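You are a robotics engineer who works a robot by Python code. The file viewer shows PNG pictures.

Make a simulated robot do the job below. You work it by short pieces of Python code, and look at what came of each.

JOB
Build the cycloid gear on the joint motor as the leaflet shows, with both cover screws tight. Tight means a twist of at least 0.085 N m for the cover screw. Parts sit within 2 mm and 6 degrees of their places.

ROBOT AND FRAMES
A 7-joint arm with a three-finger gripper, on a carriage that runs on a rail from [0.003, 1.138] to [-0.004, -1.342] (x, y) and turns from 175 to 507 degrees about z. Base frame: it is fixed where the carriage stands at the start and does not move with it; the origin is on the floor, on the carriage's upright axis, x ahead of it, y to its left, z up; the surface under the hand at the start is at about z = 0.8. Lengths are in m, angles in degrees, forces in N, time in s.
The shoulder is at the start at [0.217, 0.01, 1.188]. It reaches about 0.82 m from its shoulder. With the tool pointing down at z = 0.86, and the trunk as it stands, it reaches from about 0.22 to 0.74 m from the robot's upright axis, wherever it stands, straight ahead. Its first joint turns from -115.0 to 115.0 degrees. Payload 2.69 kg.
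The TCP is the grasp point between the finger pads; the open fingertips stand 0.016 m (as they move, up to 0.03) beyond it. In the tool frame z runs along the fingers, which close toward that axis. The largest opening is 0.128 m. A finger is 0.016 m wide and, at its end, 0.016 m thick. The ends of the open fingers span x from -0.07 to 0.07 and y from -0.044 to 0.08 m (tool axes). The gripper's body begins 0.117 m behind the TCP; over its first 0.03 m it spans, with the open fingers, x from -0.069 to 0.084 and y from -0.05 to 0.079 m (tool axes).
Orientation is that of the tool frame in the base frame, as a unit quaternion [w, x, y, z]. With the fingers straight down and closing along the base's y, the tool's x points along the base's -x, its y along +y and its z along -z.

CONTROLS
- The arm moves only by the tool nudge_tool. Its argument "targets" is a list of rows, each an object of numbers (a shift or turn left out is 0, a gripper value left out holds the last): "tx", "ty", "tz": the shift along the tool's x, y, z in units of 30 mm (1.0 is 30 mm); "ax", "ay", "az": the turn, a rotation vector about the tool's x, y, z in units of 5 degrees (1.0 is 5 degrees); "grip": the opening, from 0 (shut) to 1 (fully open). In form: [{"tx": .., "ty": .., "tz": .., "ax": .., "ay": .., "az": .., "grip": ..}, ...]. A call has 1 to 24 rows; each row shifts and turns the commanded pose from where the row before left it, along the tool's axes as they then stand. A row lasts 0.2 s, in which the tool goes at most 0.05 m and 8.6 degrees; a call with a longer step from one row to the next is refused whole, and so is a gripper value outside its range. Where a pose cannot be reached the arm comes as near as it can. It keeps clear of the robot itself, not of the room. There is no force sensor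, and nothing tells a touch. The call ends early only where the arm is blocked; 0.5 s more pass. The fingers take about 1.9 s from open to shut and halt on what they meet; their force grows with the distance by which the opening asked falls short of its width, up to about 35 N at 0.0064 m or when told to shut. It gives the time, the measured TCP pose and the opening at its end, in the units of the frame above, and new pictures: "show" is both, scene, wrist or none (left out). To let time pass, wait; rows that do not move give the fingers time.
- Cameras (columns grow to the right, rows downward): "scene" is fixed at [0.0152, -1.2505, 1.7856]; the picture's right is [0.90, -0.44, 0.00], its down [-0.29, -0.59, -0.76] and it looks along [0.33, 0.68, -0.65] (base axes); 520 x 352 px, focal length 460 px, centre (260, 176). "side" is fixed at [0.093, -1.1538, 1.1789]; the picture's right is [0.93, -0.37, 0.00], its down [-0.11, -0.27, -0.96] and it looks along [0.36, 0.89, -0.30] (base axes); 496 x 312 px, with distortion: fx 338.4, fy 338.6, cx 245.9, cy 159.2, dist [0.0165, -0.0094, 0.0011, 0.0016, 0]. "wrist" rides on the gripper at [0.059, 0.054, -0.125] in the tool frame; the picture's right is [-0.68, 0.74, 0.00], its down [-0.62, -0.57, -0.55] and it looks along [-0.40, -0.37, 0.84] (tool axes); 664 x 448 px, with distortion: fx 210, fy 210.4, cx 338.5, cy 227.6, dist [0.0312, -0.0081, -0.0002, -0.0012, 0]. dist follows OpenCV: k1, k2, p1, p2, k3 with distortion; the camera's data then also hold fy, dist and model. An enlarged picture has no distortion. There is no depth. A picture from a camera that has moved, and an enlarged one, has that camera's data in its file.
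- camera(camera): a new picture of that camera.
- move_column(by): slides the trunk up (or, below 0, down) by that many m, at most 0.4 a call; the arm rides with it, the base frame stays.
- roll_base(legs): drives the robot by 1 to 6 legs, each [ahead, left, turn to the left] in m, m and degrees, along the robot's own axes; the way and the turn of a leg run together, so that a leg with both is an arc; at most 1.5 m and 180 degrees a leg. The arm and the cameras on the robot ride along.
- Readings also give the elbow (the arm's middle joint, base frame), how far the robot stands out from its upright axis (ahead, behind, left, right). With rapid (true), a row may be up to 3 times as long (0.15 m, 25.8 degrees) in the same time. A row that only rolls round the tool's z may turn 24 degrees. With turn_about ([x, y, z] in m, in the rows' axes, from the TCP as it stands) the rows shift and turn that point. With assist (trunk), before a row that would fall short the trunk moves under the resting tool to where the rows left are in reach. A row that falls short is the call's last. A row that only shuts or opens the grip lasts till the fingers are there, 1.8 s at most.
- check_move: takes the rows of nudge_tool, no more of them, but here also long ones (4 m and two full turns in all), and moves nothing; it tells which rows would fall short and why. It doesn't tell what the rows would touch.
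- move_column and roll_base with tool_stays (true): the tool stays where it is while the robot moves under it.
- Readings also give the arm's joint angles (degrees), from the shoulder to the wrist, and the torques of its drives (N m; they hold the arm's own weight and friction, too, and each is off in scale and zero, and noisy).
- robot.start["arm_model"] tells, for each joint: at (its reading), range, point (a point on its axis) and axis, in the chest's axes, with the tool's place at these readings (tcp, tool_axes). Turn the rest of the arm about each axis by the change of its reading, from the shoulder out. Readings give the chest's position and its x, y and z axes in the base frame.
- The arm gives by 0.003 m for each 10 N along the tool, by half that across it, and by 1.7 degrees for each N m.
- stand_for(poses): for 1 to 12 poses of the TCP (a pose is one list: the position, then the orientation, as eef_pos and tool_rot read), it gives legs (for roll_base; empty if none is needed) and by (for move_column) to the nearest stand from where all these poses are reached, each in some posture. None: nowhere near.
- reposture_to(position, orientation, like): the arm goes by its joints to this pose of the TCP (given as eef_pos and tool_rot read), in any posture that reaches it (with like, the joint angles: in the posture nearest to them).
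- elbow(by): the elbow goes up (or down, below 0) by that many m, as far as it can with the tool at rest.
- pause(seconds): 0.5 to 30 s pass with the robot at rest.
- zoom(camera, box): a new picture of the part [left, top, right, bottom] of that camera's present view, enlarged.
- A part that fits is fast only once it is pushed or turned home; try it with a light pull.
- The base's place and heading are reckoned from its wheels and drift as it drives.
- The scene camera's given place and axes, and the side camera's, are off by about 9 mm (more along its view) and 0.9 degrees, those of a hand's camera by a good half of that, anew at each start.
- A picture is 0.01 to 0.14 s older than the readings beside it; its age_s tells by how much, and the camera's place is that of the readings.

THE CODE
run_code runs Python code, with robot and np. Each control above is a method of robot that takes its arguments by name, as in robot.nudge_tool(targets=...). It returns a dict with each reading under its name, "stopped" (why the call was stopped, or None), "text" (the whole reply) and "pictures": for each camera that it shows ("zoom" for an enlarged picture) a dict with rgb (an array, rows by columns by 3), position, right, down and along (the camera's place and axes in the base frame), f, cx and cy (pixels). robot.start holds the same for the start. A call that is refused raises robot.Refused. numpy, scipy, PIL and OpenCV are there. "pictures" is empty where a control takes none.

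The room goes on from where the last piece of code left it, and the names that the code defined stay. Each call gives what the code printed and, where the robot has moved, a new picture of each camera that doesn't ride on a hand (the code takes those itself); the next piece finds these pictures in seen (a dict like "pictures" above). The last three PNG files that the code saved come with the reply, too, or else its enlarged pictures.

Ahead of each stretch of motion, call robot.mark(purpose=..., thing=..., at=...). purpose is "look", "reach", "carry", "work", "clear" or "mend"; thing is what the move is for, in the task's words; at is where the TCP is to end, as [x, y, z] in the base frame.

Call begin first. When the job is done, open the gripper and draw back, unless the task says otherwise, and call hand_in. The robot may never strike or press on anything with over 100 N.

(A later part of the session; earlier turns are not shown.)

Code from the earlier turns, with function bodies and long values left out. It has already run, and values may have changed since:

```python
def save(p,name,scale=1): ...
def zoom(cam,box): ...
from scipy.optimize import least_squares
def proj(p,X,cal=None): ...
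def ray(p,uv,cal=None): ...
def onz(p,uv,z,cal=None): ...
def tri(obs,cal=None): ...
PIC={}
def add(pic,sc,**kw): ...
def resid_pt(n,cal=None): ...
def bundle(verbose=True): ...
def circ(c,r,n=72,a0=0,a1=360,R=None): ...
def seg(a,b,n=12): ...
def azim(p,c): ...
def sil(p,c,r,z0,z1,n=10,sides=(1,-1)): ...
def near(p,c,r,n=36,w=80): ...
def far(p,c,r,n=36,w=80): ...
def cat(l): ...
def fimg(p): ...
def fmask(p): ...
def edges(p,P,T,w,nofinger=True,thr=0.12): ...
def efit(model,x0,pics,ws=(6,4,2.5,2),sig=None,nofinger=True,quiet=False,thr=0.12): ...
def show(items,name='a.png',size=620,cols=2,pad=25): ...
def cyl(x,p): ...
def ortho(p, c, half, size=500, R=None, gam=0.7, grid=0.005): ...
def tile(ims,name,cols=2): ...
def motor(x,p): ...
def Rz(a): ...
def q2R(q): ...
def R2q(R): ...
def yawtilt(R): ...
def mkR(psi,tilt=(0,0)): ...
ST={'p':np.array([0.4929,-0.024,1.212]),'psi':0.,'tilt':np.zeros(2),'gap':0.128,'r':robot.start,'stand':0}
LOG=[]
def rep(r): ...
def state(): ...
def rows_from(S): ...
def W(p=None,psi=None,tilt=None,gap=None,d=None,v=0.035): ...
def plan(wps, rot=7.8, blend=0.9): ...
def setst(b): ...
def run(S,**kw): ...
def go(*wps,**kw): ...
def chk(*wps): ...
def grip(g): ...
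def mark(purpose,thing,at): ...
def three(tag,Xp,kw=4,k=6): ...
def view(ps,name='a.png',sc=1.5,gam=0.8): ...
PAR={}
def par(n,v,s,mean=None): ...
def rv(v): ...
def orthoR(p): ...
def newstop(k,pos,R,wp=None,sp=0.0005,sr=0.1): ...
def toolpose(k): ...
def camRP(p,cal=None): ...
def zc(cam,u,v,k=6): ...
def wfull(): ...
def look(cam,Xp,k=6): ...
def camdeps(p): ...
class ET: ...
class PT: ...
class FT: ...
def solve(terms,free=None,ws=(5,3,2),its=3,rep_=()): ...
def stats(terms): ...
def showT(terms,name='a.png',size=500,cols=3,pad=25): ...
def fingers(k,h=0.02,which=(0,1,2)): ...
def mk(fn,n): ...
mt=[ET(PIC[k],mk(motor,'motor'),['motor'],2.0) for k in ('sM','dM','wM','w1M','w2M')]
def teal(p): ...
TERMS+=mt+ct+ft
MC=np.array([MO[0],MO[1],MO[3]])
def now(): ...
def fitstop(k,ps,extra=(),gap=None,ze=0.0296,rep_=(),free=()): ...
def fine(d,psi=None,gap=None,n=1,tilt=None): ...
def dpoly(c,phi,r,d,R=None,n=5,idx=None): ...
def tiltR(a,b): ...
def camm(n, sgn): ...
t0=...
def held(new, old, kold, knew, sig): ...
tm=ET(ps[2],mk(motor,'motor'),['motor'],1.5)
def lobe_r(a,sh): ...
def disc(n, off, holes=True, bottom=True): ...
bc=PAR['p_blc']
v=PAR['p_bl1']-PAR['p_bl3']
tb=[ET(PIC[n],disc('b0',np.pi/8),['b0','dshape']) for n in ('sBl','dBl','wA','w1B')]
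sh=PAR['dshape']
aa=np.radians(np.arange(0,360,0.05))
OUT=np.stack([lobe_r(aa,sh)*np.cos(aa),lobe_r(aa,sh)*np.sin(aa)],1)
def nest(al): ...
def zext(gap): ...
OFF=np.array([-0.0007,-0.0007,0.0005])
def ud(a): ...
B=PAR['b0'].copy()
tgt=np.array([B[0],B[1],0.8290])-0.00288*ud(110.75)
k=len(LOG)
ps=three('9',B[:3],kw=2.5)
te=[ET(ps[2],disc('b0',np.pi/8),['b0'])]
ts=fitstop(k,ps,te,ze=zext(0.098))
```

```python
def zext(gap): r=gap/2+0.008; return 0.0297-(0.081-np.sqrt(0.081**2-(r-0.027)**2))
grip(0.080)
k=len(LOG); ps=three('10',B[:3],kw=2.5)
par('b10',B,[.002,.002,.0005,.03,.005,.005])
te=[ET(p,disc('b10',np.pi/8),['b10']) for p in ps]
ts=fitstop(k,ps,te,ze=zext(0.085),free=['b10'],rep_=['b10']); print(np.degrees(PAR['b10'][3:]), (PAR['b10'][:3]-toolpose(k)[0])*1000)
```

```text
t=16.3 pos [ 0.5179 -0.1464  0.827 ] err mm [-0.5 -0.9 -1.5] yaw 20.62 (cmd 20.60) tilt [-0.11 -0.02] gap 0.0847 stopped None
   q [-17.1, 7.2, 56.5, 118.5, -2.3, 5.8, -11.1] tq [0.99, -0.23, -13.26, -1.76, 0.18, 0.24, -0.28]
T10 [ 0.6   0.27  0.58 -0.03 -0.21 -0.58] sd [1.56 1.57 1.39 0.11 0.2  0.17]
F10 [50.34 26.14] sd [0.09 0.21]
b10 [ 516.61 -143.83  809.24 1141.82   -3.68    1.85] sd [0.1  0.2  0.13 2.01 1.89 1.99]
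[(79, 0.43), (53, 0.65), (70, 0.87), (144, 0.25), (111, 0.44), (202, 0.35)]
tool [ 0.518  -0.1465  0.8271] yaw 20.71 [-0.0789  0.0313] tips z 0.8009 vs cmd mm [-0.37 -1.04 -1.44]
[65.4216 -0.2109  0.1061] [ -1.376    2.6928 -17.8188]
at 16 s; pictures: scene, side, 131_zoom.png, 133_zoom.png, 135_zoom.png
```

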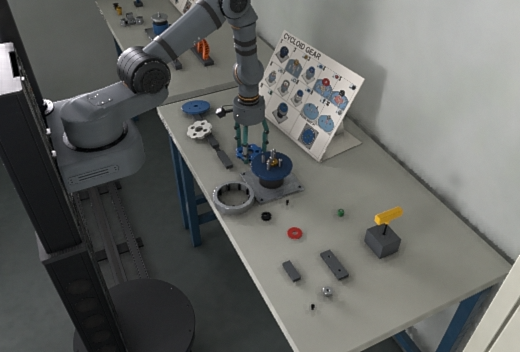

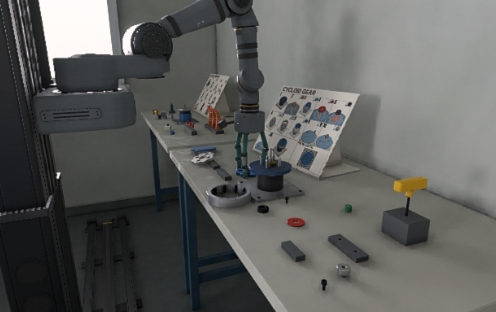

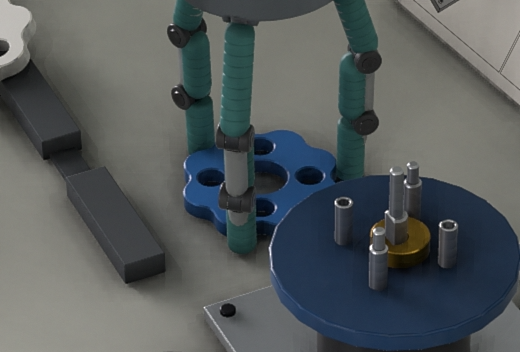

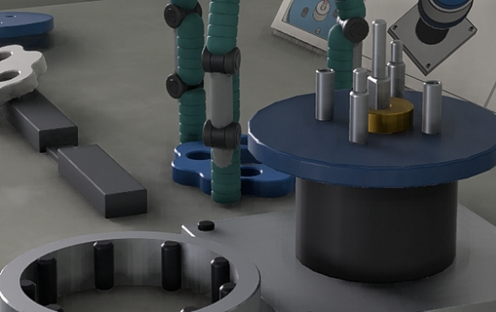

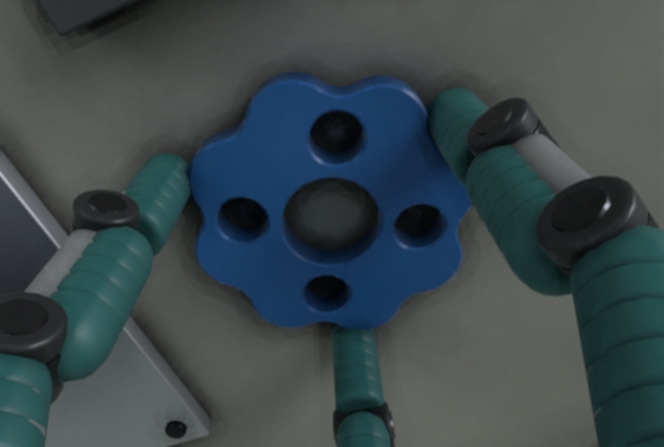

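```python
def tool_for(n,k,pos,phi):
    # tool place and command yaw that put the held part n (as at stop k) at pos with heading phi
    tp,tR=toolpose(k); dphi=phi-np.degrees(PAR[n][3]); return np.asarray(pos)-Rz(dphi)@(PAR[n][:3]-tp), ST['psi']+dphi
TH=np.degrees(PAR['motor'][6])
t1,psi=tool_for('b10',k,[MC[0]+0.0008,MC[1],0.925],TH); print(t1,psi)
mark('carry','blue cycloid disc',[t1[0]+.002,t1[1],0.903])
go(W(d=[0,-0.003,0.08],psi=16),W([0.518,-0.19,0.972],psi=9),W(t1-OFF+[0,0,0.028],psi=psi,v=0.03),W(t1-OFF,v=0.015))
k=len(LOG); ps=three('11',MC+[0,0,0.015],kw=2.5)
held('b11','b10',10,k,[.001,.001,.001,.02,.01,.01])
te=[ET(p,disc('b11',np.pi/8),['b11']) for p in ps]; tm=ET(ps[2],mk(motor,'motor'),['motor'],1.5)
ts=fitstop(k,ps,te,ze=zext(0.085),free=['b11'],rep_=['b11']); print(np.degrees(PAR['b11'][3:]),'rel motor',(PAR['b11'][:3]-MC)*1000)
showT(te+[tm],cols=2,size=600)
```

```text
[ 0.5195 -0.3067  0.9428] 0.03194552218521807
t=19.1 pos [ 0.5195 -0.306   0.941 ] err mm [-0.7 -0.  -1.3] yaw 0.00 (cmd 0.03) tilt [0.11 0.  ] gap 0.0847 stopped None
   q [-1.5, 13.4, 34.5, 124.0, -6.1, 25.0, -18.2] tq [0.73, -0.04, -11.96, -2.88, 0.19, 0.03, -0.27]
T11 [-0.55 -0.87  1.59 -0.79 -1.47  0.29] sd [1.56 1.46 1.37 0.09 0.14 0.14]
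F11 [50.22 26.11] sd [0.09 0.18]
b11 [ 518.73 -303.38  922.85  783.44    2.78    0.82] sd [0.08 0.13 0.08 1.85 1.52 1.84]
[(63, 0.8), (71, 0.46), (58, 0.62), (179, 0.26), (167, 0.42), (201, 0.46)]
tool [ 0.5192 -0.3065  0.9406] yaw 0.08 [ 0.044  -0.0016] tips z 0.9145 vs cmd mm [-0.97 -0.55 -1.7 ]
[44.888   0.1593  0.0472] rel motor [ 0.4048  0.3133 23.8328]
at 19 s; pictures: scene, side, a.png
```

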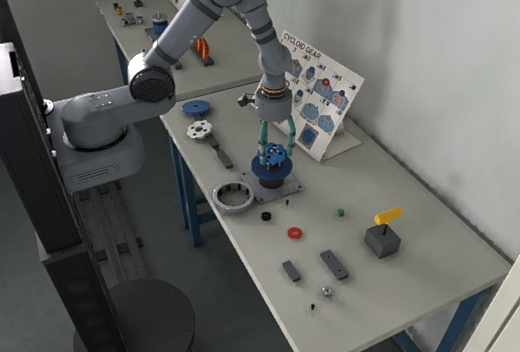

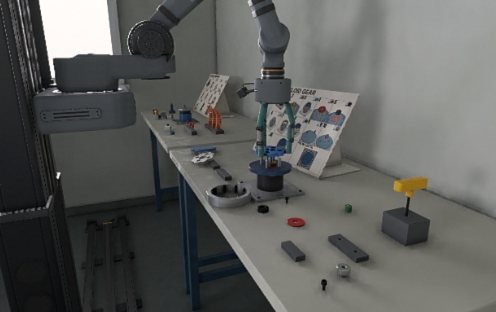

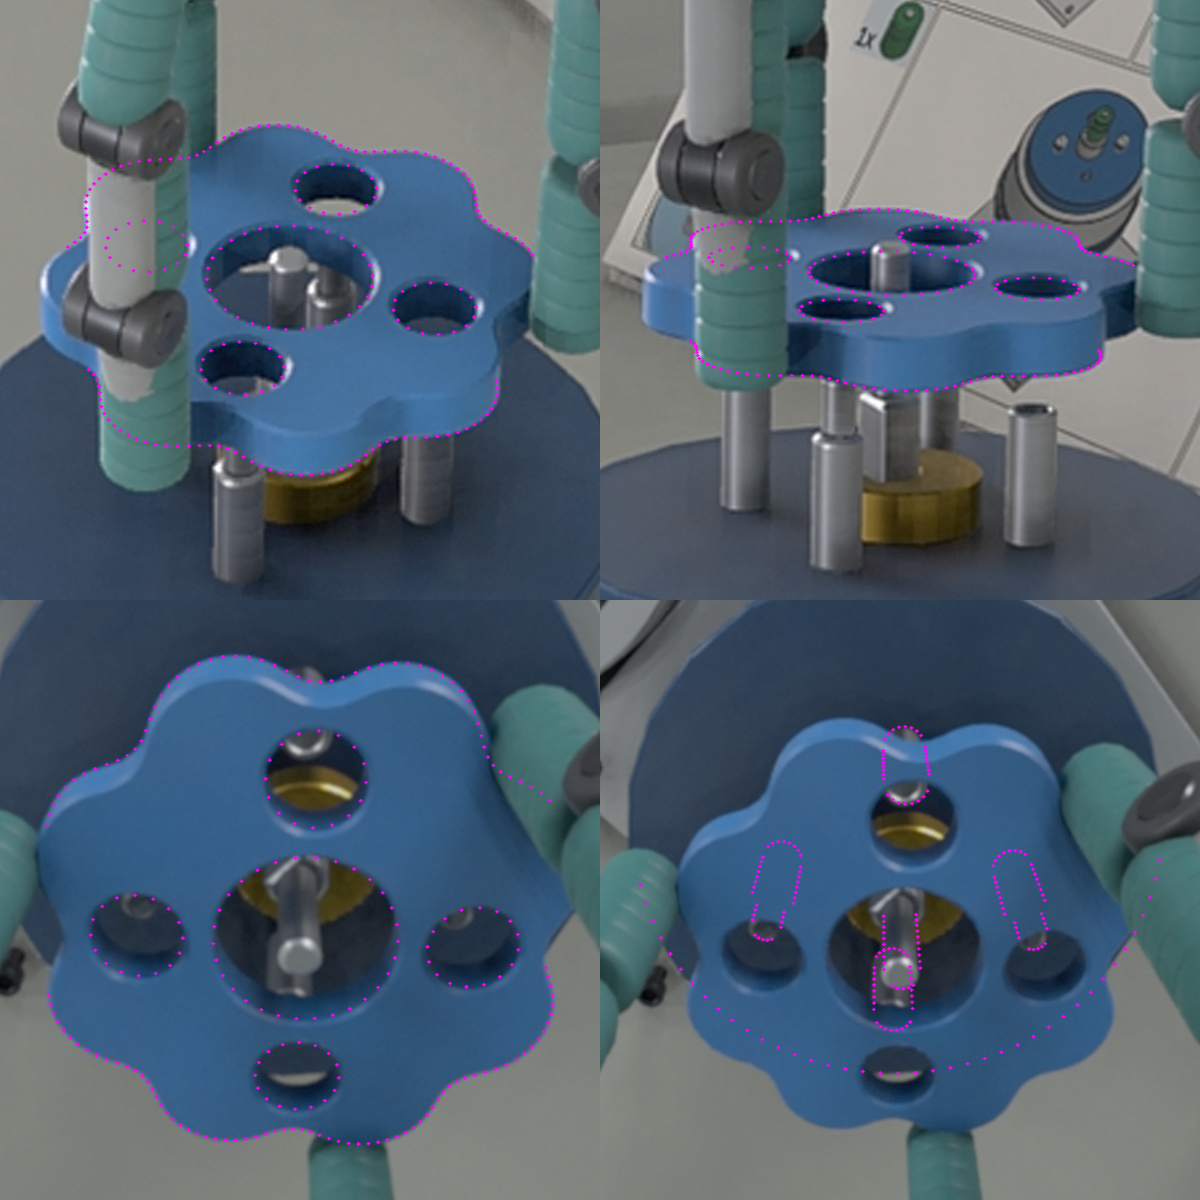

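```python
go(W(d=[0.0006,-0.0002,-0.018],v=0.01),W(d=[0.0016,0,-0.0075],v=0.005))
k=len(LOG); ps=three('12',MC+[0,0,-0.005],kw=2.5)
held('b12','b11',11,k,[.001,.001,.001,.02,.01,.01])
te=[ET(p,disc('b12',np.pi/8),['b12']) for p in ps]; tm=ET(ps[2],mk(motor,'motor'),['motor'],1.5)
ts=fitstop(k,ps,te,ze=zext(0.085),free=['b12'],rep_=['b12']); print(np.degrees(PAR['b12'][3:]),'rel motor',(PAR['b12'][:3]-MC)*1000)
showT(te+[tm],cols=2,size=600)
```

```text
t=20.4 pos [ 0.5223 -0.3064  0.9168] err mm [-0.1 -0.2 -0. ] yaw 0.00 (cmd 0.03) tilt [0.11 0.11] gap 0.0847 stopped None
   q [-1.7, 13.8, 39.1, 123.5, -4.8, 20.2, -17.2] tq [0.39, -0.16, -12.52, -2.95, 0.03, 0.07, -0.2]
T12 [-0.46 -0.52  0.3  -1.44 -1.66 -0.82] sd [1.57 1.5  1.41 0.09 0.14 0.14]
F12 [49.99 25.93] sd [0.08 0.2 ]
b12 [ 519.72 -304.34  898.48  782.31    1.98    1.  ] sd [0.08 0.13 0.08 1.96 1.51 1.82]
[(61, 0.48), (72, 0.71), (44, 0.19), (167, 0.36), (160, 0.26), (190, 0.49)]
tool [ 0.5203 -0.3077  0.9157] yaw 0.03 [0.0715 0.0779] tips z 0.8898 vs cmd mm [-2.05 -1.46 -1.08]
[44.8229  0.1132  0.0571] rel motor [ 1.3995 -0.6518 -0.541 ]
at 20 s; pictures: scene, side, a.png
```

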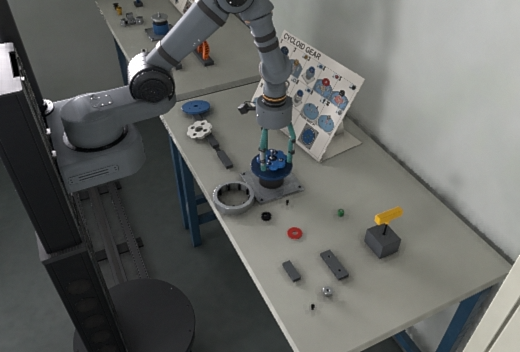

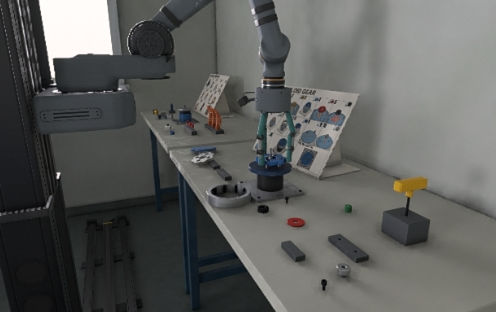

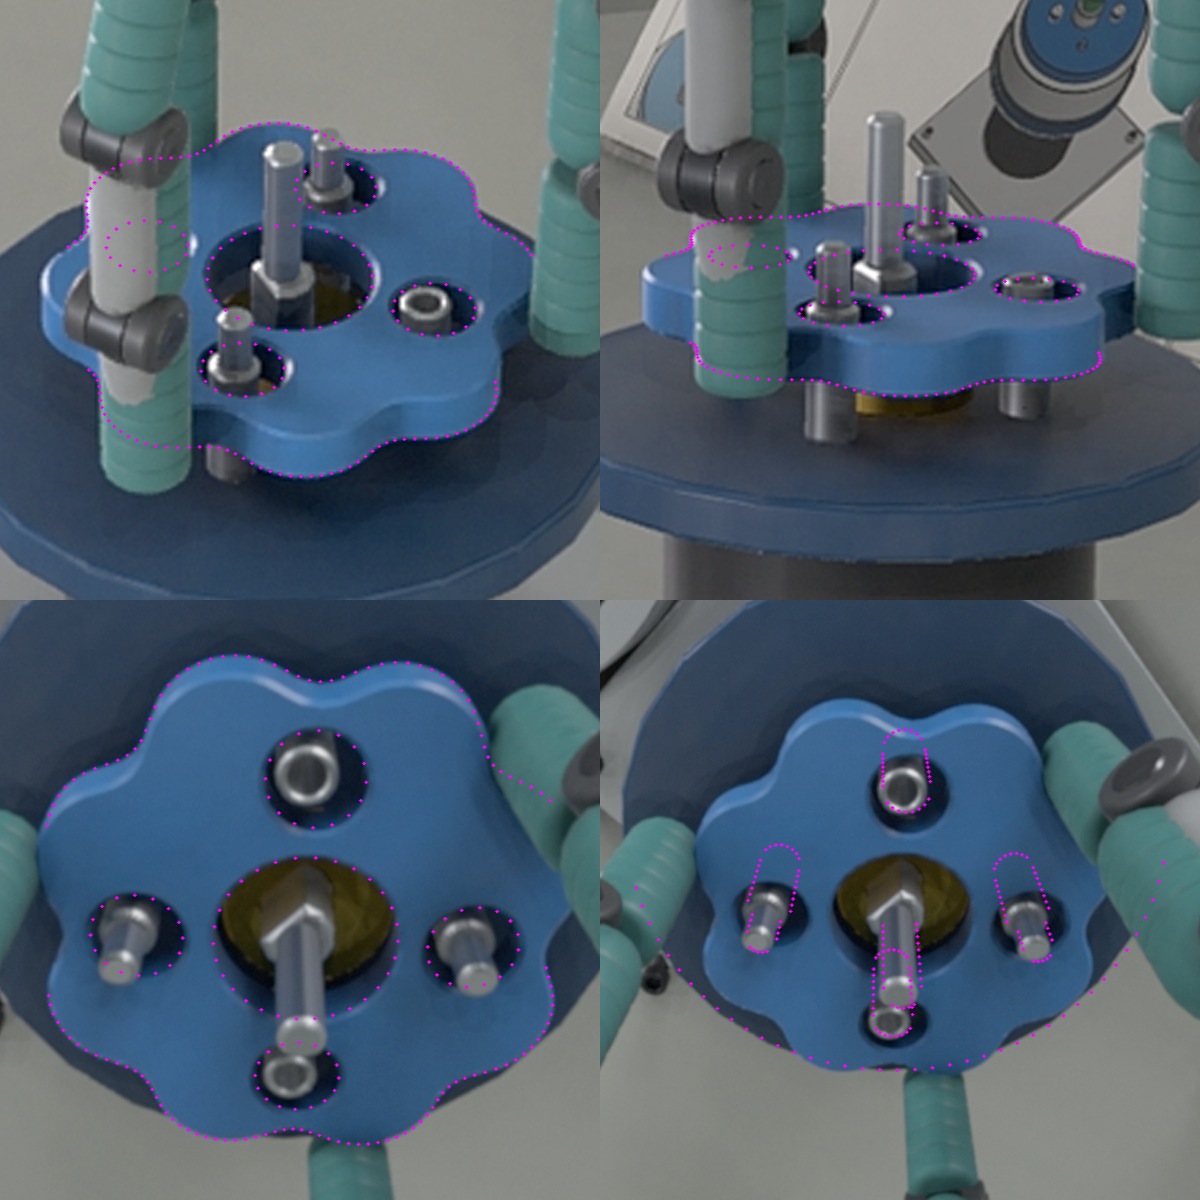

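```python
def mtop(zmin=0.9,plate=True,posts=True,zsh=None):
    def fn(p):
        cx,cy,zp,zt,rp,Rr,th,rs,zs,rd,zd,Rp=PAR['motor']; l=[]
        for k in range(4):
            a=th+k*np.pi/2; c=[cx+Rr*np.cos(a),cy+Rr*np.sin(a),zt]
            if posts and zmin<zt-.004: l+=sil(p,c,rp,zmin+.002,zt-.002,6)
            if k%2:
                if posts: l+=[far(p,c,rp,10,70)]
            elif zmin<zd-.004: l+=sil(p,c,rd,max(zmin,zt)+.002,zd-.002,6)+[far(p,[c[0],c[1],zd],rd*.9,6,40)]
        z0=max(zmin,zt+.002) if zsh is None else zsh
        l+=sil(p,[cx,cy],rs,z0+.002,zs-.002,14)+[far(p,[cx,cy,zs],rs*.9,6,40)]
        if plate and p['cam']=='wrist': l+=[near(p,[cx,cy,zp-0.0005],Rp,30,60)]
        return l
    return fn
tm=[ET(p,mtop(0.9,False),['motor'],1.0) for p in ps]
ts=fitstop(k,ps,te+tm[2:],ze=zext(0.085),free=['b12'],rep_=['b12']); print(np.degrees(PAR['b12'][3:]),'rel motor',(PAR['b12'][:3]-MC)*1000)
showT(te+tm,cols=3,size=520)
```

```text
T12 [-0.18  1.29 -0.06 -1.04 -1.06 -0.97] sd [1.51 1.41 1.33 0.06 0.06 0.12]
F12 [50.   26.22] sd [0.09 0.2 ]
b12 [ 520.05 -303.81  898.2   782.28    2.11    0.03] sd [0.05 0.06 0.05 1.96 1.56 1.87]
[(61, 0.57), (73, 0.89), (46, 0.22), (160, 0.56), (159, 0.3), (189, 0.51), (81, 0.78)]
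tool [ 0.5207 -0.3071  0.9156] yaw 0.01 [0.0872 0.1816] tips z 0.8894 vs cmd mm [-1.65 -0.86 -1.22]
[44.8213  0.1207  0.0019] rel motor [ 1.7302 -0.1222 -0.8174]
at 20 s; pictures: a.png
```

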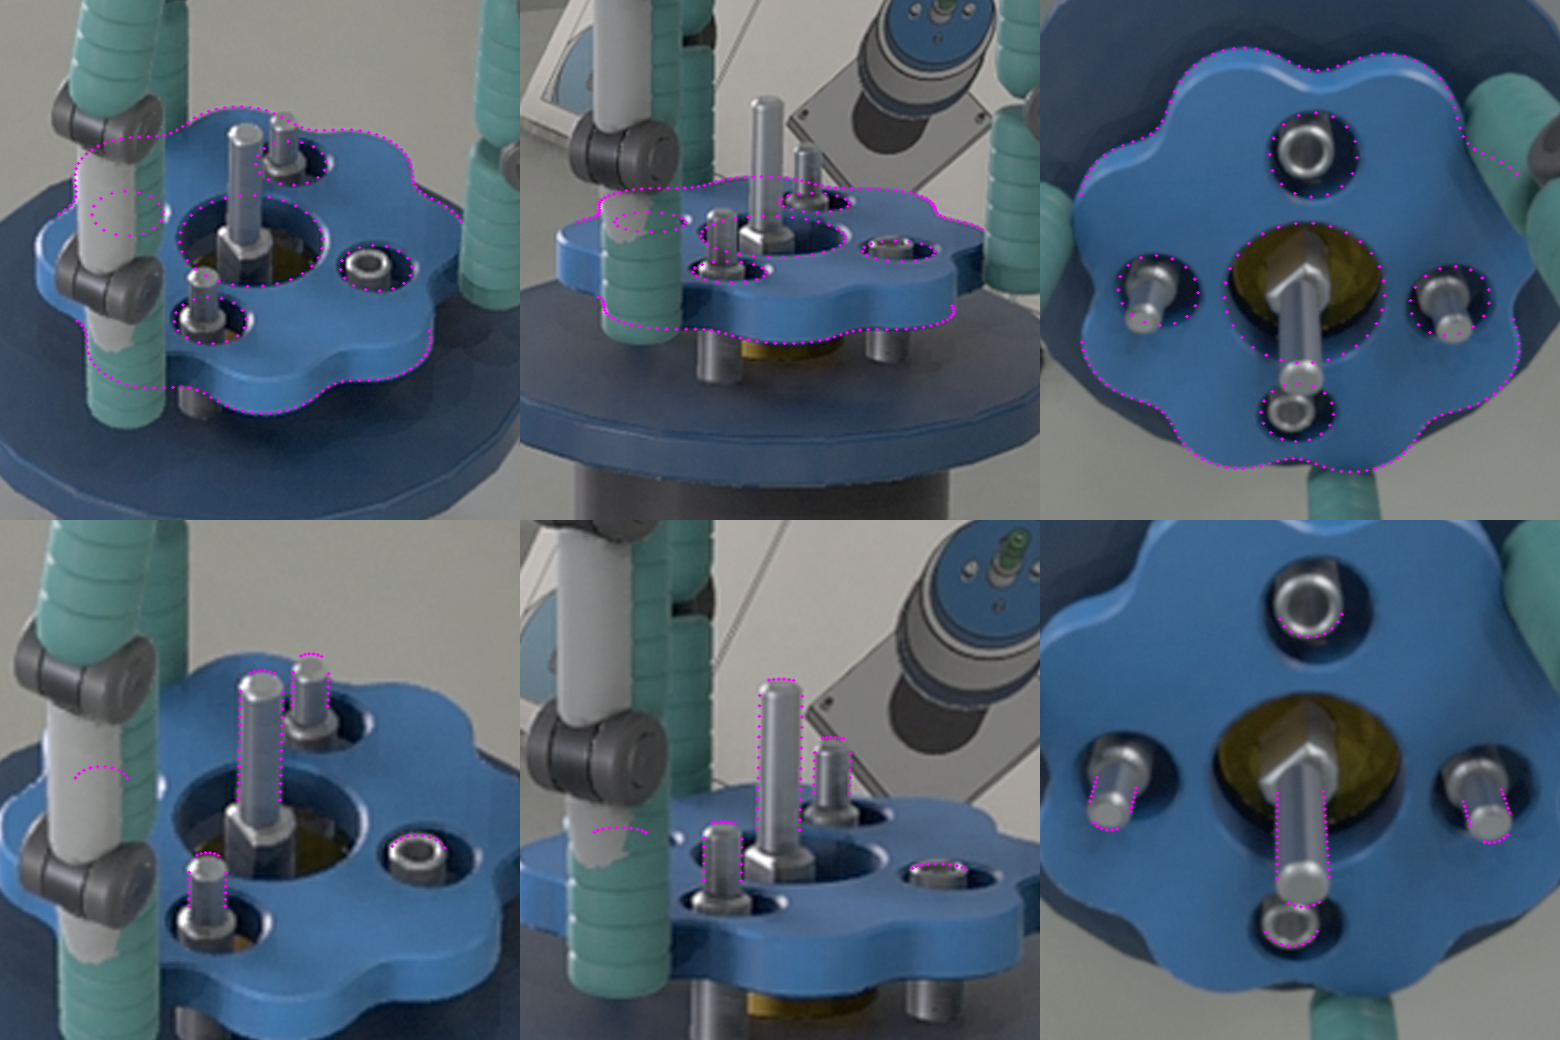

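```python
def elev(p,c): P=camRP(p)[1]; return np.degrees(np.arctan2(P[2]-c[2],np.hypot(P[0]-c[0],P[1]-c[1])))
def topedge(p,c,r,ch,n=8,w=55):
    c=np.array(c,float)
    return far(p,c,r-ch,n,w*.7) if elev(p,c)<45 else far(p,c-[0,0,ch],r,n,w)
def mtop(zmin=0.9,plate=False,posts=True,zsh=None,feet=False):
    def fn(p):
        cx,cy,zp,zt,rp,Rr,th,rs,zs,rd,zd,Rp=PAR['motor']; l=[]
        for k in range(4):
            a=th+k*np.pi/2; c=[cx+Rr*np.cos(a),cy+Rr*np.sin(a),zt]
            if posts and zmin<zt-.004: l+=sil(p,c,rp,zmin+.002,zt-.002,7)
            if feet: l+=[near(p,[c[0],c[1],zp],rp,8,60)]
            if k%2:
                if posts: l+=[topedge(p,c,rp,0.0005,10,70)]
            elif zmin<zd-.004: l+=sil(p,c,rd,max(zmin,zt)+.002,zd-.002,6)+[topedge(p,[c[0],c[1],zd],rd,0.001)]
        z0=max(zmin,zt+.002) if zsh is None else zsh
        l+=sil(p,[cx,cy],rs,z0+.002,zs-.002,14)+[topedge(p,[cx,cy,zs],rs,0.0008)]
        if plate: l+=[far(p,[cx,cy,zp-0.0003],Rp,40,88)]
        return l
    return fn
GT=[t for t in TERMS if t not in mt]
GT+=[ET(PIC[n],mtop(0.875,True,feet=True),['motor'],1.5) for n in ('sM','dM','wM','w1M','w2M','w5','w6','w8')]+[ET(PIC['w2S'],mtop(0.875,False),['motor'],3)]
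PIC['w2S']['wk']=2
GT+=[ET(PIC['w12'],mtop(0.9),['motor'],1.5)]+t0+tb+[ET(PIC['w9'],disc('b0',np.pi/8),['b0','dshape'],1.5),ET(PIC['w3'],camm('y0',1),['y0','camshape'])]
for kk in range(3,13): GT+=[ET(teal(PIC[c+str(kk)]),fingers(kk),['T%d'%kk,'F%d'%kk,'rf'],2,False,0.3) for c in 'sdw']
for kk in (4,5,6,7,8): GT+=[ET(PIC[c+str(kk)],camm('y%d'%kk,1),['y%d'%kk,'camshape'],1.5) for c in 'sdw']
for kk in (10,11,12): GT+=[ET(PIC[c+str(kk)],disc('b%d'%kk,np.pi/8),['b%d'%kk,'dshape'],2) for c in 'sdw']
import time; t_=time.time()
solve(GT,ws=(3,2),its=2,rep_=['scene','side','wrist','rf','motor','camshape','dshape','b12','y8']+['T%d'%i for i in range(13)]); print(time.time()-t_); stats(GT)
MO=PAR['motor']; MC=np.array([MO[0],MO[1],MO[3]]); print((PAR['b12'][:3]-MC)*1000,(PAR['y8'][:3]-MC)*1000)
```

```text
scene [14.63 -1.   -0.97  0.47  5.57 10.99] sd [0.68 0.81 0.72 1.14 0.97 1.39]
side [-8.1  -5.2  -3.48  0.93  0.01  1.79] sd [0.6  0.87 0.68 0.88 0.65 1.  ]
wrist [ 7.09  0.63 -3.87 -1.77 -2.53 -0.54] sd [0.87 0.81 0.65 0.14 0.19 0.27]
rf [7.8] sd [0.02]
motor [ 518.7  -303.25  875.22  898.97    4.59   27.53  781.76    3.48  927.6     3.    911.05   62.74] sd [0.14 0.15 0.2  0.21 0.02 0.04 1.32 0.03 0.24 0.04 0.22 0.1 ]
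camshape [15.09  2.92  6.25  3.78  1.04] sd [0.03 0.1  0.03 0.05 0.18]
dshape [42.68  2.87 -0.39  0.01 15.14 27.5   7.57  9.82] sd [0.05 0.03 0.03 0.03 0.04 0.05 0.03 0.09]
b12 [ 520.43 -303.26  898.14  782.13    1.9     0.35] sd [0.17 0.18 0.2  3.48 3.02 3.49]
y8 [ 521.52 -303.05  884.95 3142.12    1.31    1.07] sd [ 0.17  0.17  0.22 17.63  4.62  4.6 ]
T0 [-1.13 -0.08  0.11 -0.58  0.97 -0.03] sd [0.93 0.9  0.91 0.36 0.44 0.33]
T1 [-0.56  0.12 -0.11  0.22  1.36 -0.47] sd [0.88 0.88 0.87 0.26 0.27 0.31]
T2 [ 2.64 -0.3   0.2   0.07 -0.62  0.6 ] sd [1.22 1.12 1.07 0.18 0.2  0.2 ]
T3 [-0.48  0.01 -0.17  0.08 -0.24  0.47] sd [1.69 1.69 1.67 0.2  0.21 0.25]
T4 [-0.15 -0.04 -0.1   0.16 -0.58 -0.23] sd [1.71 1.71 1.68 0.23 0.29 0.3 ]
T5 [-0.09  1.05  0.24 -0.39 -0.12 -0.72] sd [1.41 1.36 1.55 0.17 0.18 0.23]
T6 [-0.17  0.3   0.5   0.18 -0.53 -0.07] sd [1.32 1.46 1.51 0.16 0.16 0.21]
T7 [ 0.31 -0.13  0.1   0.19  0.48  0.47] sd [1.72 1.71 1.68 0.21 0.3  0.29]
T8 [ 0.53 -0.28 -0.01  0.27  0.44  0.24] sd [1.32 1.53 1.47 0.16 0.16 0.21]
T9 [0.49 0.02 0.09 0.43 0.13 0.14] sd [1.59 1.58 1.37 0.21 0.22 0.23]
T10 [ 0.6  -0.38  0.18  0.23  0.19 -0.05] sd [1.67 1.67 1.56 0.24 0.32 0.28]
T11 [-0.25 -0.63  0.85 -0.47 -0.44  0.56] sd [1.67 1.6  1.55 0.19 0.26 0.25]
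T12 [ 0.15  0.4   0.2  -0.93 -0.3  -0.34] sd [1.64 1.57 1.52 0.16 0.17 0.22]
10.632157564163208
[(120, 0.33), (120, 0.42), (116, 0.23), (119, 0.27), (116, 0.27), (116, 0.25), (118, 0.21), (120, 0.32), (117, 0.28), (100, 0.38), (89, 0.55), (90, 0.77), (90, 0.3), (82, 0.41), (90, 0.54), (30, 0.42), (77, 0.35), (78, 0.27), (83, 0.27), (216, 0.48), (203, 0.5), (217, 0.26), (213, 0.37), (182, 0.41), (121, 0.41), (134, 0.24), (134, 0.31), (99, 0.37), (87, 0.6), (119, 0.13), (81, 0.18), (82, 0.24), (197, 0.33), (155, 0.33), (219, 0.23), (217, 0.31), (215, 0.27), (118, 0.16), (69, 0.42), (71, 0.4), (76, 0.67), (79, 0.42), (76, 0.24), (75, 0.44), (82, 0.4), (83, 0.25), (69, 0.47), (82, 0.27), (84, 0.42), (70, 0.93), (82, 0.43), (85, 0.31), (64, 1.18), (87, 0.4), (84, 0.53), (68, 1.06), (90, 0.49), (51, 0.57), (83, 0.37), (79, 0.52), (55, 0.72), (73, 0.4), (70, 0.69), (70, 0.36), (71, 0.57), (64, 0.52), (71, 0.79), (67, 0.71), (43, 0.19), (40, 0.11), (98, 0.19), (45, 0.47), (35, 0.37), (97, 0.24), (43, 0.31), (34, 0.31), (93, 0.41), (42, 0.67), (34, 0.41), (80, 0.43), (61, 0.41), (63, 0.39), (95, 0.51), (143, 0.21), (110, 0.46), (202, 0.26), (180, 0.29), (163, 0.37), (201, 0.33), (162, 0.51), (160, 0.3), (191, 0.47)]
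[ 1.7306 -0.0181 -0.8264] [  2.8207   0.1976 -14.0156]
at 20 s; pictures: none, as the robot has not moved
```

```python
go(W(d=[0.0012,0.0002,-0.0015],v=0.003),W(d=[0,0,-0.0055],v=0.003))
def disc_stop(tag,old,kold,off,z,kw=2.5,extra=True,show_=False,bottom=True):
    k=len(LOG); ps=three(str(k),[MC[0],MC[1],z],kw=kw); n=tag+str(k)
    held(n,old,kold,k,[.001,.001,.001,.02,.01,.01])
    te=[ET(p,disc(n,off,bottom=bottom),[n]) for p in ps]; tm=[ET(ps[2],mtop(0.9),['motor'],1.0)] if extra else []
    ts=fitstop(k,ps,te+tm,ze=zext(ST['r']['finger_gap']),free=[n]); print(n,np.degrees(PAR[n][3:]),'rel motor',(PAR[n][:3]-MC)*1000,'top z %.4f'%PAR[n][2],'below tcp %.1f'%((toolpose(k)[0][2]-PAR[n][2])*1000))
    view(ps,'a.png',1.0)
    if show_: showT(te+tm,'b.png',cols=2,size=500)
    return k
k=disc_stop('b','b12',12,np.pi/8,0.89)
```

```text
t=21.5 pos [ 0.5227 -0.3072  0.9093] err mm [-0.9 -1.2 -0.5] yaw 0.00 (cmd 0.03) tilt [0.11 0.  ] gap 0.0847 stopped None
   q [-1.7, 13.8, 40.5, 123.0, -4.5, 19.0, -17.0] tq [0.76, -0.02, -12.51, -3.04, 0.19, 0.09, -0.25]
T13 [ 1.76 -1.17  1.19  0.2   0.32  0.77] sd [1.46 1.31 1.29 0.05 0.05 0.1 ]
F13 [50.15 26.27] sd [0.08 0.17]
[(71, 0.59), (71, 0.55), (71, 0.84), (173, 0.45), (159, 0.35), (188, 0.29), (90, 0.52)]
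tool [ 0.5223 -0.3067  0.9093] yaw 0.08 [ 0.2093 -0.0151] tips z 0.8831 vs cmd mm [-1.27 -0.67 -0.5 ]
b13 [44.9194  0.071  -0.0268] rel motor [ 3.2871 -0.1343 -7.2968] top z 0.8917 below tcp 17.7
at 22 s; pictures: scene, side, a.png
```

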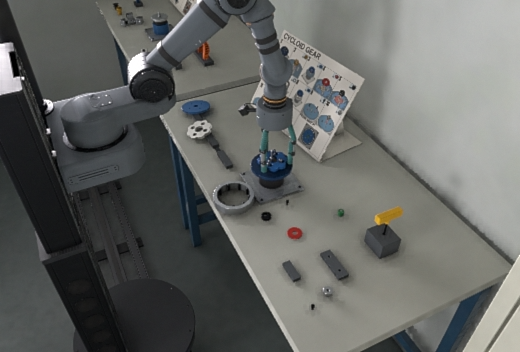

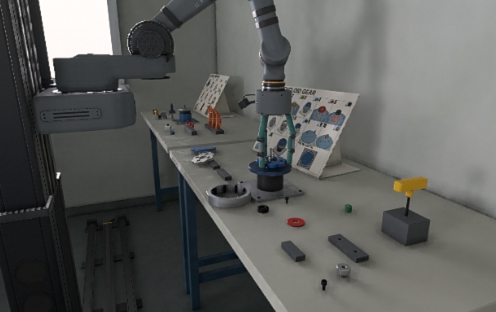

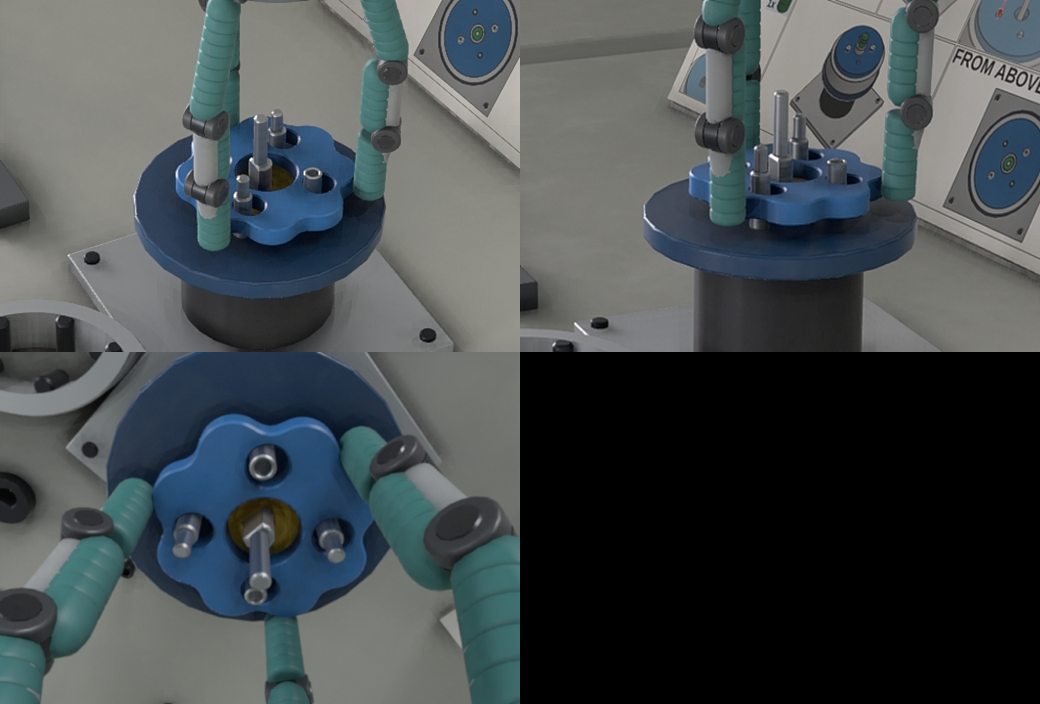

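```python
go(W(d=[-0.0002,0.0002,-0.0064],v=0.004))
k=disc_stop('b','b13',13,np.pi/8,0.885)
if PAR['b%d'%k][2]<0.8865:
    mark('clear','blue cycloid disc',ST['p']); grip(0.092); k=disc_stop('b','b%d'%k,k,np.pi/8,0.885)
```

```text
t=22.5 pos [ 0.5223 -0.3071  0.9042] err mm [-1.1 -1.3  0.8] yaw 0.00 (cmd 0.03) tilt [0.11 0.11] gap 0.0847 stopped None
   q [-1.8, 13.9, 41.6, 122.9, -4.2, 18.0, -16.8] tq [1.21, -0.43, -12.53, -3.06, 0.12, 0.05, -0.26]
T14 [ 0.68  0.22  0.19 -0.81 -0.05 -0.27] sd [1.43 1.23 1.27 0.05 0.05 0.1 ]
F14 [50.14 26.53] sd [0.09 0.17]
[(71, 0.52), (70, 0.63), (64, 1.15), (158, 0.36), (160, 0.32), (186, 0.32), (90, 0.44)]
tool [ 0.5224 -0.3067  0.9037] yaw 0.02 [0.1425 0.0987] tips z 0.8772 vs cmd mm [-0.98 -0.89  0.28]
b14 [44.8784  0.1897 -0.0386] rel motor [  3.298   -0.33   -12.9427] top z 0.8860 below tcp 17.7
t=23.1 pos [ 0.5224 -0.3072  0.9043] err mm [-1.  -1.4  0.9] yaw 0.00 (cmd 0.03) tilt [0.11 0.  ] gap 0.092 stopped None
   q [-1.8, 13.9, 41.6, 122.9, -4.2, 17.9, -16.7] tq [0.67, -0.07, -12.52, -2.37, 0.11, 0.08, -0.22]
T15 [ 1.21  1.63  0.14 -0.77 -0.06 -0.43] sd [1.43 1.22 1.24 0.05 0.05 0.1 ]
F15 [54.18 25.46] sd [0.08 0.17]
[(71, 0.64), (68, 0.46), (78, 0.98), (161, 0.36), (157, 0.37), (188, 0.43), (92, 0.51)]
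tool [ 0.5225 -0.3068  0.9036] yaw 0.02 [0.162  0.0935] tips z 0.8782 vs cmd mm [-0.82 -0.98  0.22]
b15 [44.9258 -0.0872 -0.1506] rel motor [  3.2883  -0.2809 -14.1391] top z 0.8848 below tcp 18.8
at 23 s; pictures: scene, side, a.png
```

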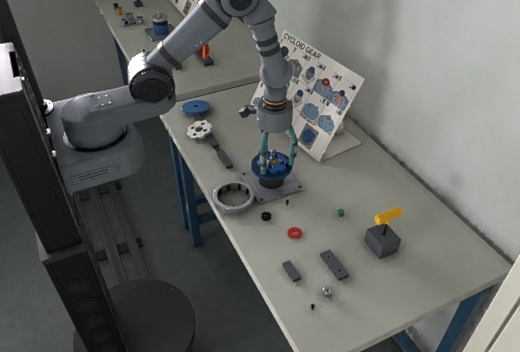

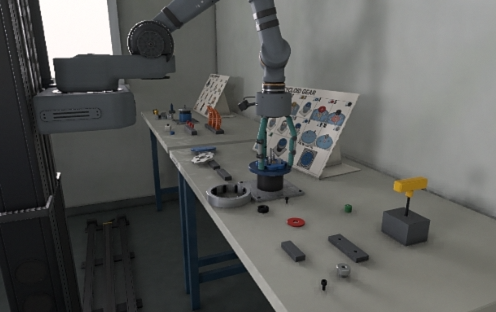

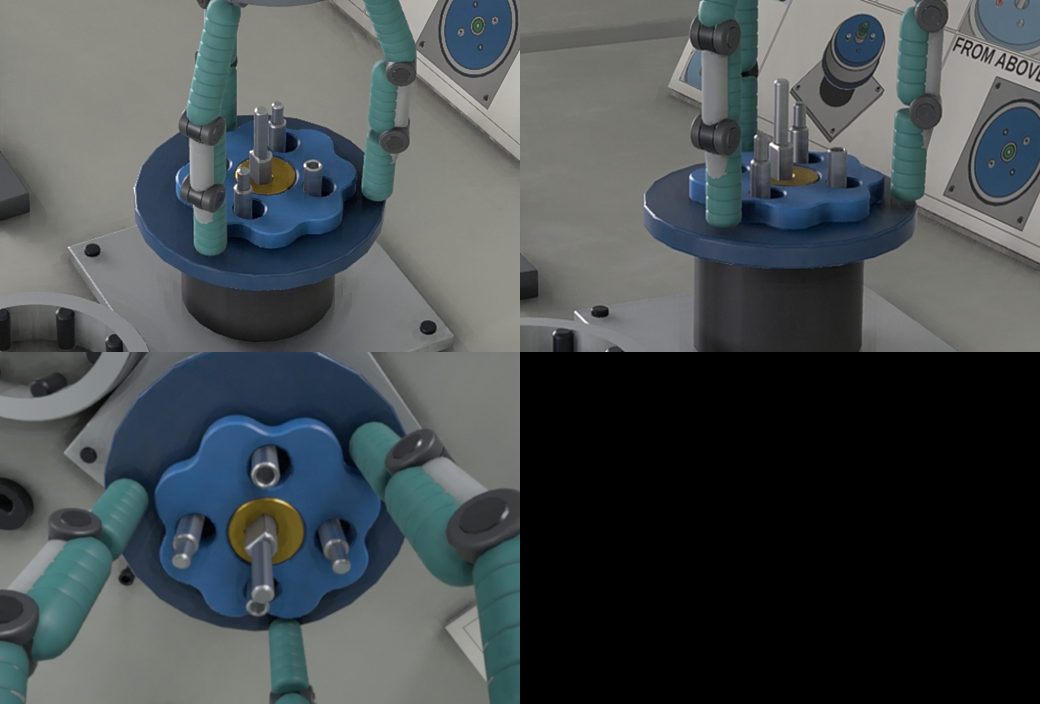

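```python
RD=PAR['red'].copy(); print(RD); ZT=0.7996
OFF=np.array([-0.0007,-0.0009,0.0])
tgt=np.array([RD[0],RD[1],ZT+0.0297+0.004])
mark('reach','red spacer',tgt-[0,0,.004])
go(W(d=[0,0,0.058],v=0.03),W([0.512,-0.35,0.975],psi=12,gap=0.052),W(tgt-OFF+[0.005,0.03,0.11],psi=38),W(tgt-OFF+[0,0,0.035],psi=45,v=0.03),W(tgt-OFF,v=0.015))
k=len(LOG); ps=three(str(k),RD[:3],kw=3.5)
def washer(n):
    # x,y,ztop,phi,tiltx,tilty
    def fn(p):
        x=PAR[n]; r,rh,th=PAR['rshape']; R=tiltR(x[4],x[5]); c=x[:3]; u=R[:,2]; az=azim(p,c)
        return [circ(c-u*0.0003,r-0.0002,50,az+95,az+265,R),circ(c-u*(th-0.0003),r-0.0002,50,az-80,az+80,R),circ(c-u*0.0003,rh,12,az-60,az+60,R)]
    return fn
par('rshape',[0.0214,0.0064,0.0038],[.0005,.0005,.0005]); par('r0',[RD[0],RD[1],RD[2]+.0002,0,0,0],[.001,.001,.001,1e-5,1e-5,1e-5])
te=[ET(p,washer('r0'),['r0','rshape']) for p in ps+[PIC['sred'],PIC['dred'],PIC['w1Y']]]
ts=fitstop(k,ps,te,ze=zext(0.052),free=['r0','rshape'],rep_=['r0','rshape']); showT(te[:3]+ts[:3],size=450)
```

```text
[ 0.4807 -0.5213  0.8033  0.0213  0.8001]
t=26.4 pos [ 0.4803 -0.5201  0.8333] err mm [-1.1  0.3  0. ] yaw 45.03 (cmd 45.00) tilt [ 0.04 -0.11] gap 0.052 stopped None
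   q [24.2, 12.8, 57.5, 109.9, -3.8, 14.4, -85.3] tq [0.46, 0.14, -14.13, -2.15, 0.09, 0.03, -0.18]
T16 [ 0.05  0.63  0.19  0.22 -0.95 -0.4 ] sd [1.59 1.58 1.46 0.08 0.08 0.15]
F16 [34.25 28.88] sd [0.06 0.14]
r0 [ 480.63 -521.41  803.94    0.     -0.     -0.  ] sd [0.05 0.06 0.07 0.01 0.01 0.01]
rshape [21.41  6.44  4.15] sd [0.04 0.07 0.1 ]
[(78, 0.2), (80, 0.38), (81, 0.81), (84, 0.25), (76, 0.24), (112, 0.18), (112, 0.23), (112, 0.14), (112, 0.18)]
tool [ 0.4804 -0.52    0.8333] yaw 45.10 [-0.0218 -0.0942] tips z 0.8044 vs cmd mm [-1.02  0.42 -0.04]
at 26 s; pictures: scene, side, a.png
```

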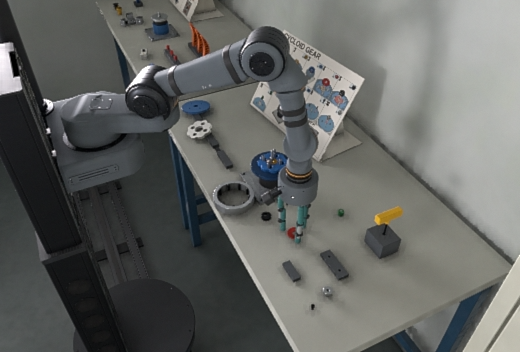

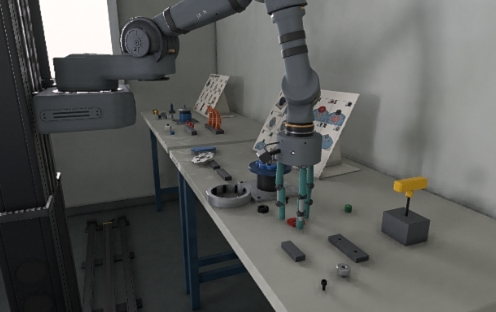

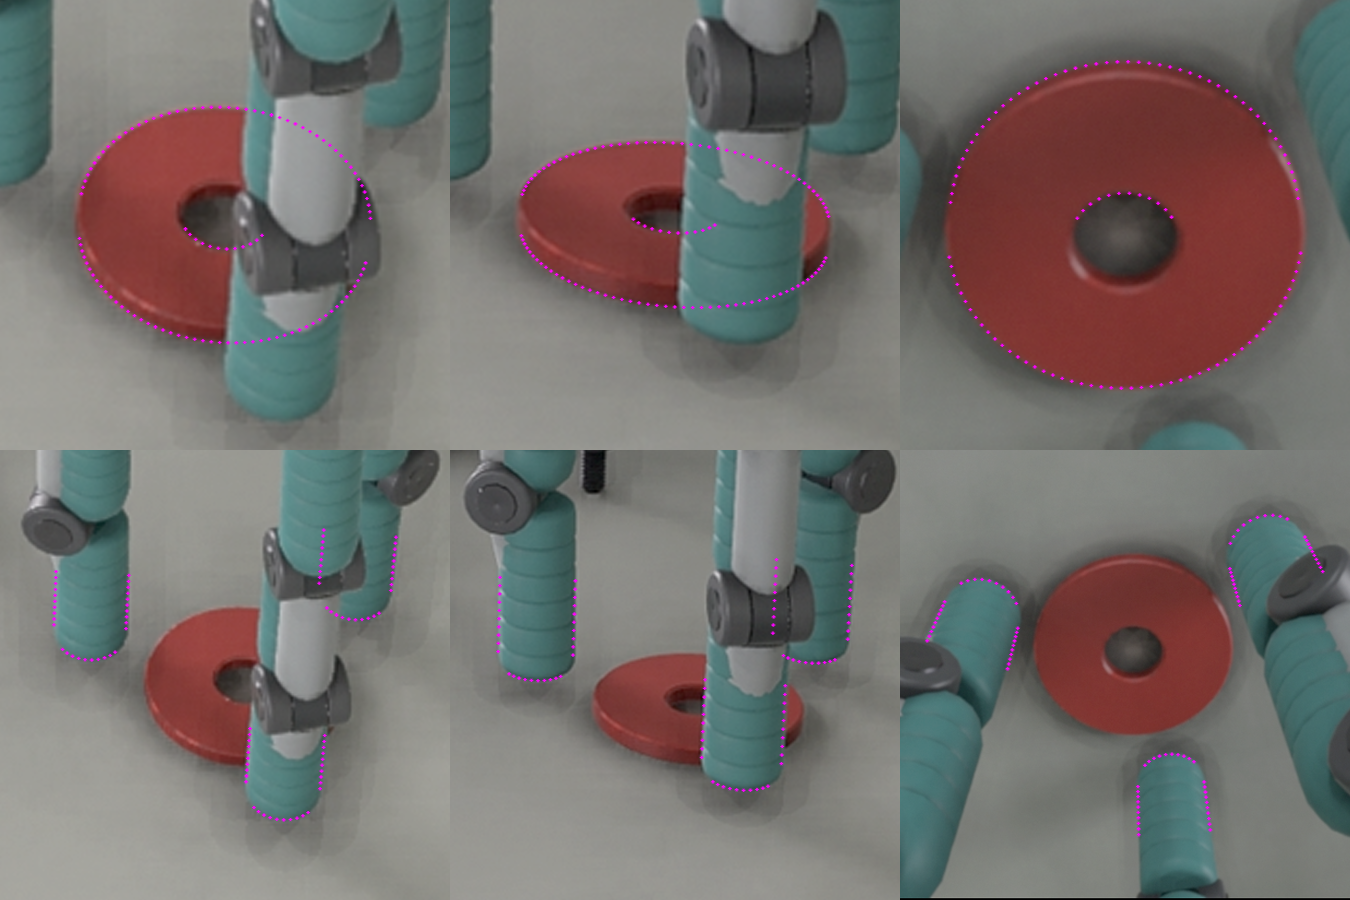

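```python
fine([0.0002,-0.0014,-0.0039],n=2)
k=len(LOG); ps=three(str(k),RD[:3],kw=3.5)
ts=fitstop(k,ps,[ET(ps[2],washer('r0'),['r0'])],ze=zext(0.052))
tz=toolpose(k)[0][2]-PAR['F%d'%k][1]
if tz<0.8012:
    grip(0.039)
    k=len(LOG); ps=three(str(k),RD[:3],kw=3.5); par('r%d'%k,PAR['r0'],[.001,.001,.0005,1e-5,.01,.01])
    te=[ET(p,washer('r%d'%k),['r%d'%k]) for p in ps]
    ts=fitstop(k,ps,te,ze=0.0293,free=['r%d'%k],rep_=['r%d'%k])
view(ps,'a.png',1.0)
```

```text
t=27.2 pos [ 0.4813 -0.5216  0.8304] err mm [-0.3  0.2  1. ] yaw 45.03 (cmd 45.00) tilt [ 0.04 -0.11] gap 0.052 stopped None
   q [24.4, 12.8, 58.2, 109.3, -3.8, 14.3, -85.4] tq [1.19, 0.12, -13.29, -2.06, 0.14, 0.07, -0.29]
T17 [-0.19  0.42 -0.04 -0.14 -0.09 -0.41] sd [1.59 1.57 1.45 0.07 0.06 0.12]
F17 [34.25 29.31] sd [0.06 0.12]
[(78, 0.28), (80, 0.33), (82, 0.7), (112, 0.29)]
tool [ 0.4806 -0.5215  0.83  ] yaw 45.08 [-0.0944 -0.0959] tips z 0.8007 vs cmd mm [-1.    0.29  0.63]
t=28.0 pos [ 0.4811 -0.5216  0.8305] err mm [-0.5  0.2  1.1] yaw 45.03 (cmd 45.00) tilt [ 0.04 -0.11] gap 0.0424 stopped None
   q [24.4, 12.8, 58.2, 109.3, -3.8, 14.4, -85.4] tq [0.78, -0.12, -14.4, -2.43, 0.14, 0.23, -0.28]
T18 [-0.1   0.19  0.25 -0.18 -0.2  -0.51] sd [1.62 1.65 1.51 0.11 0.15 0.19]
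F18 [29.16 29.34] sd [0.05 0.15]
r18 [ 480.41 -521.94  804.14    0.     -2.85   -8.64] sd [0.1  0.15 0.12 0.01 3.67 3.92]
[(77, 0.31), (75, 0.3), (77, 0.66), (77, 0.34), (68, 0.14), (87, 0.18)]
tool [ 0.4804 -0.5216  0.83  ] yaw 45.10 [-0.0708 -0.0899] tips z 0.8007 vs cmd mm [-1.24  0.22  0.65]
at 28 s; pictures: scene, side, a.png
```

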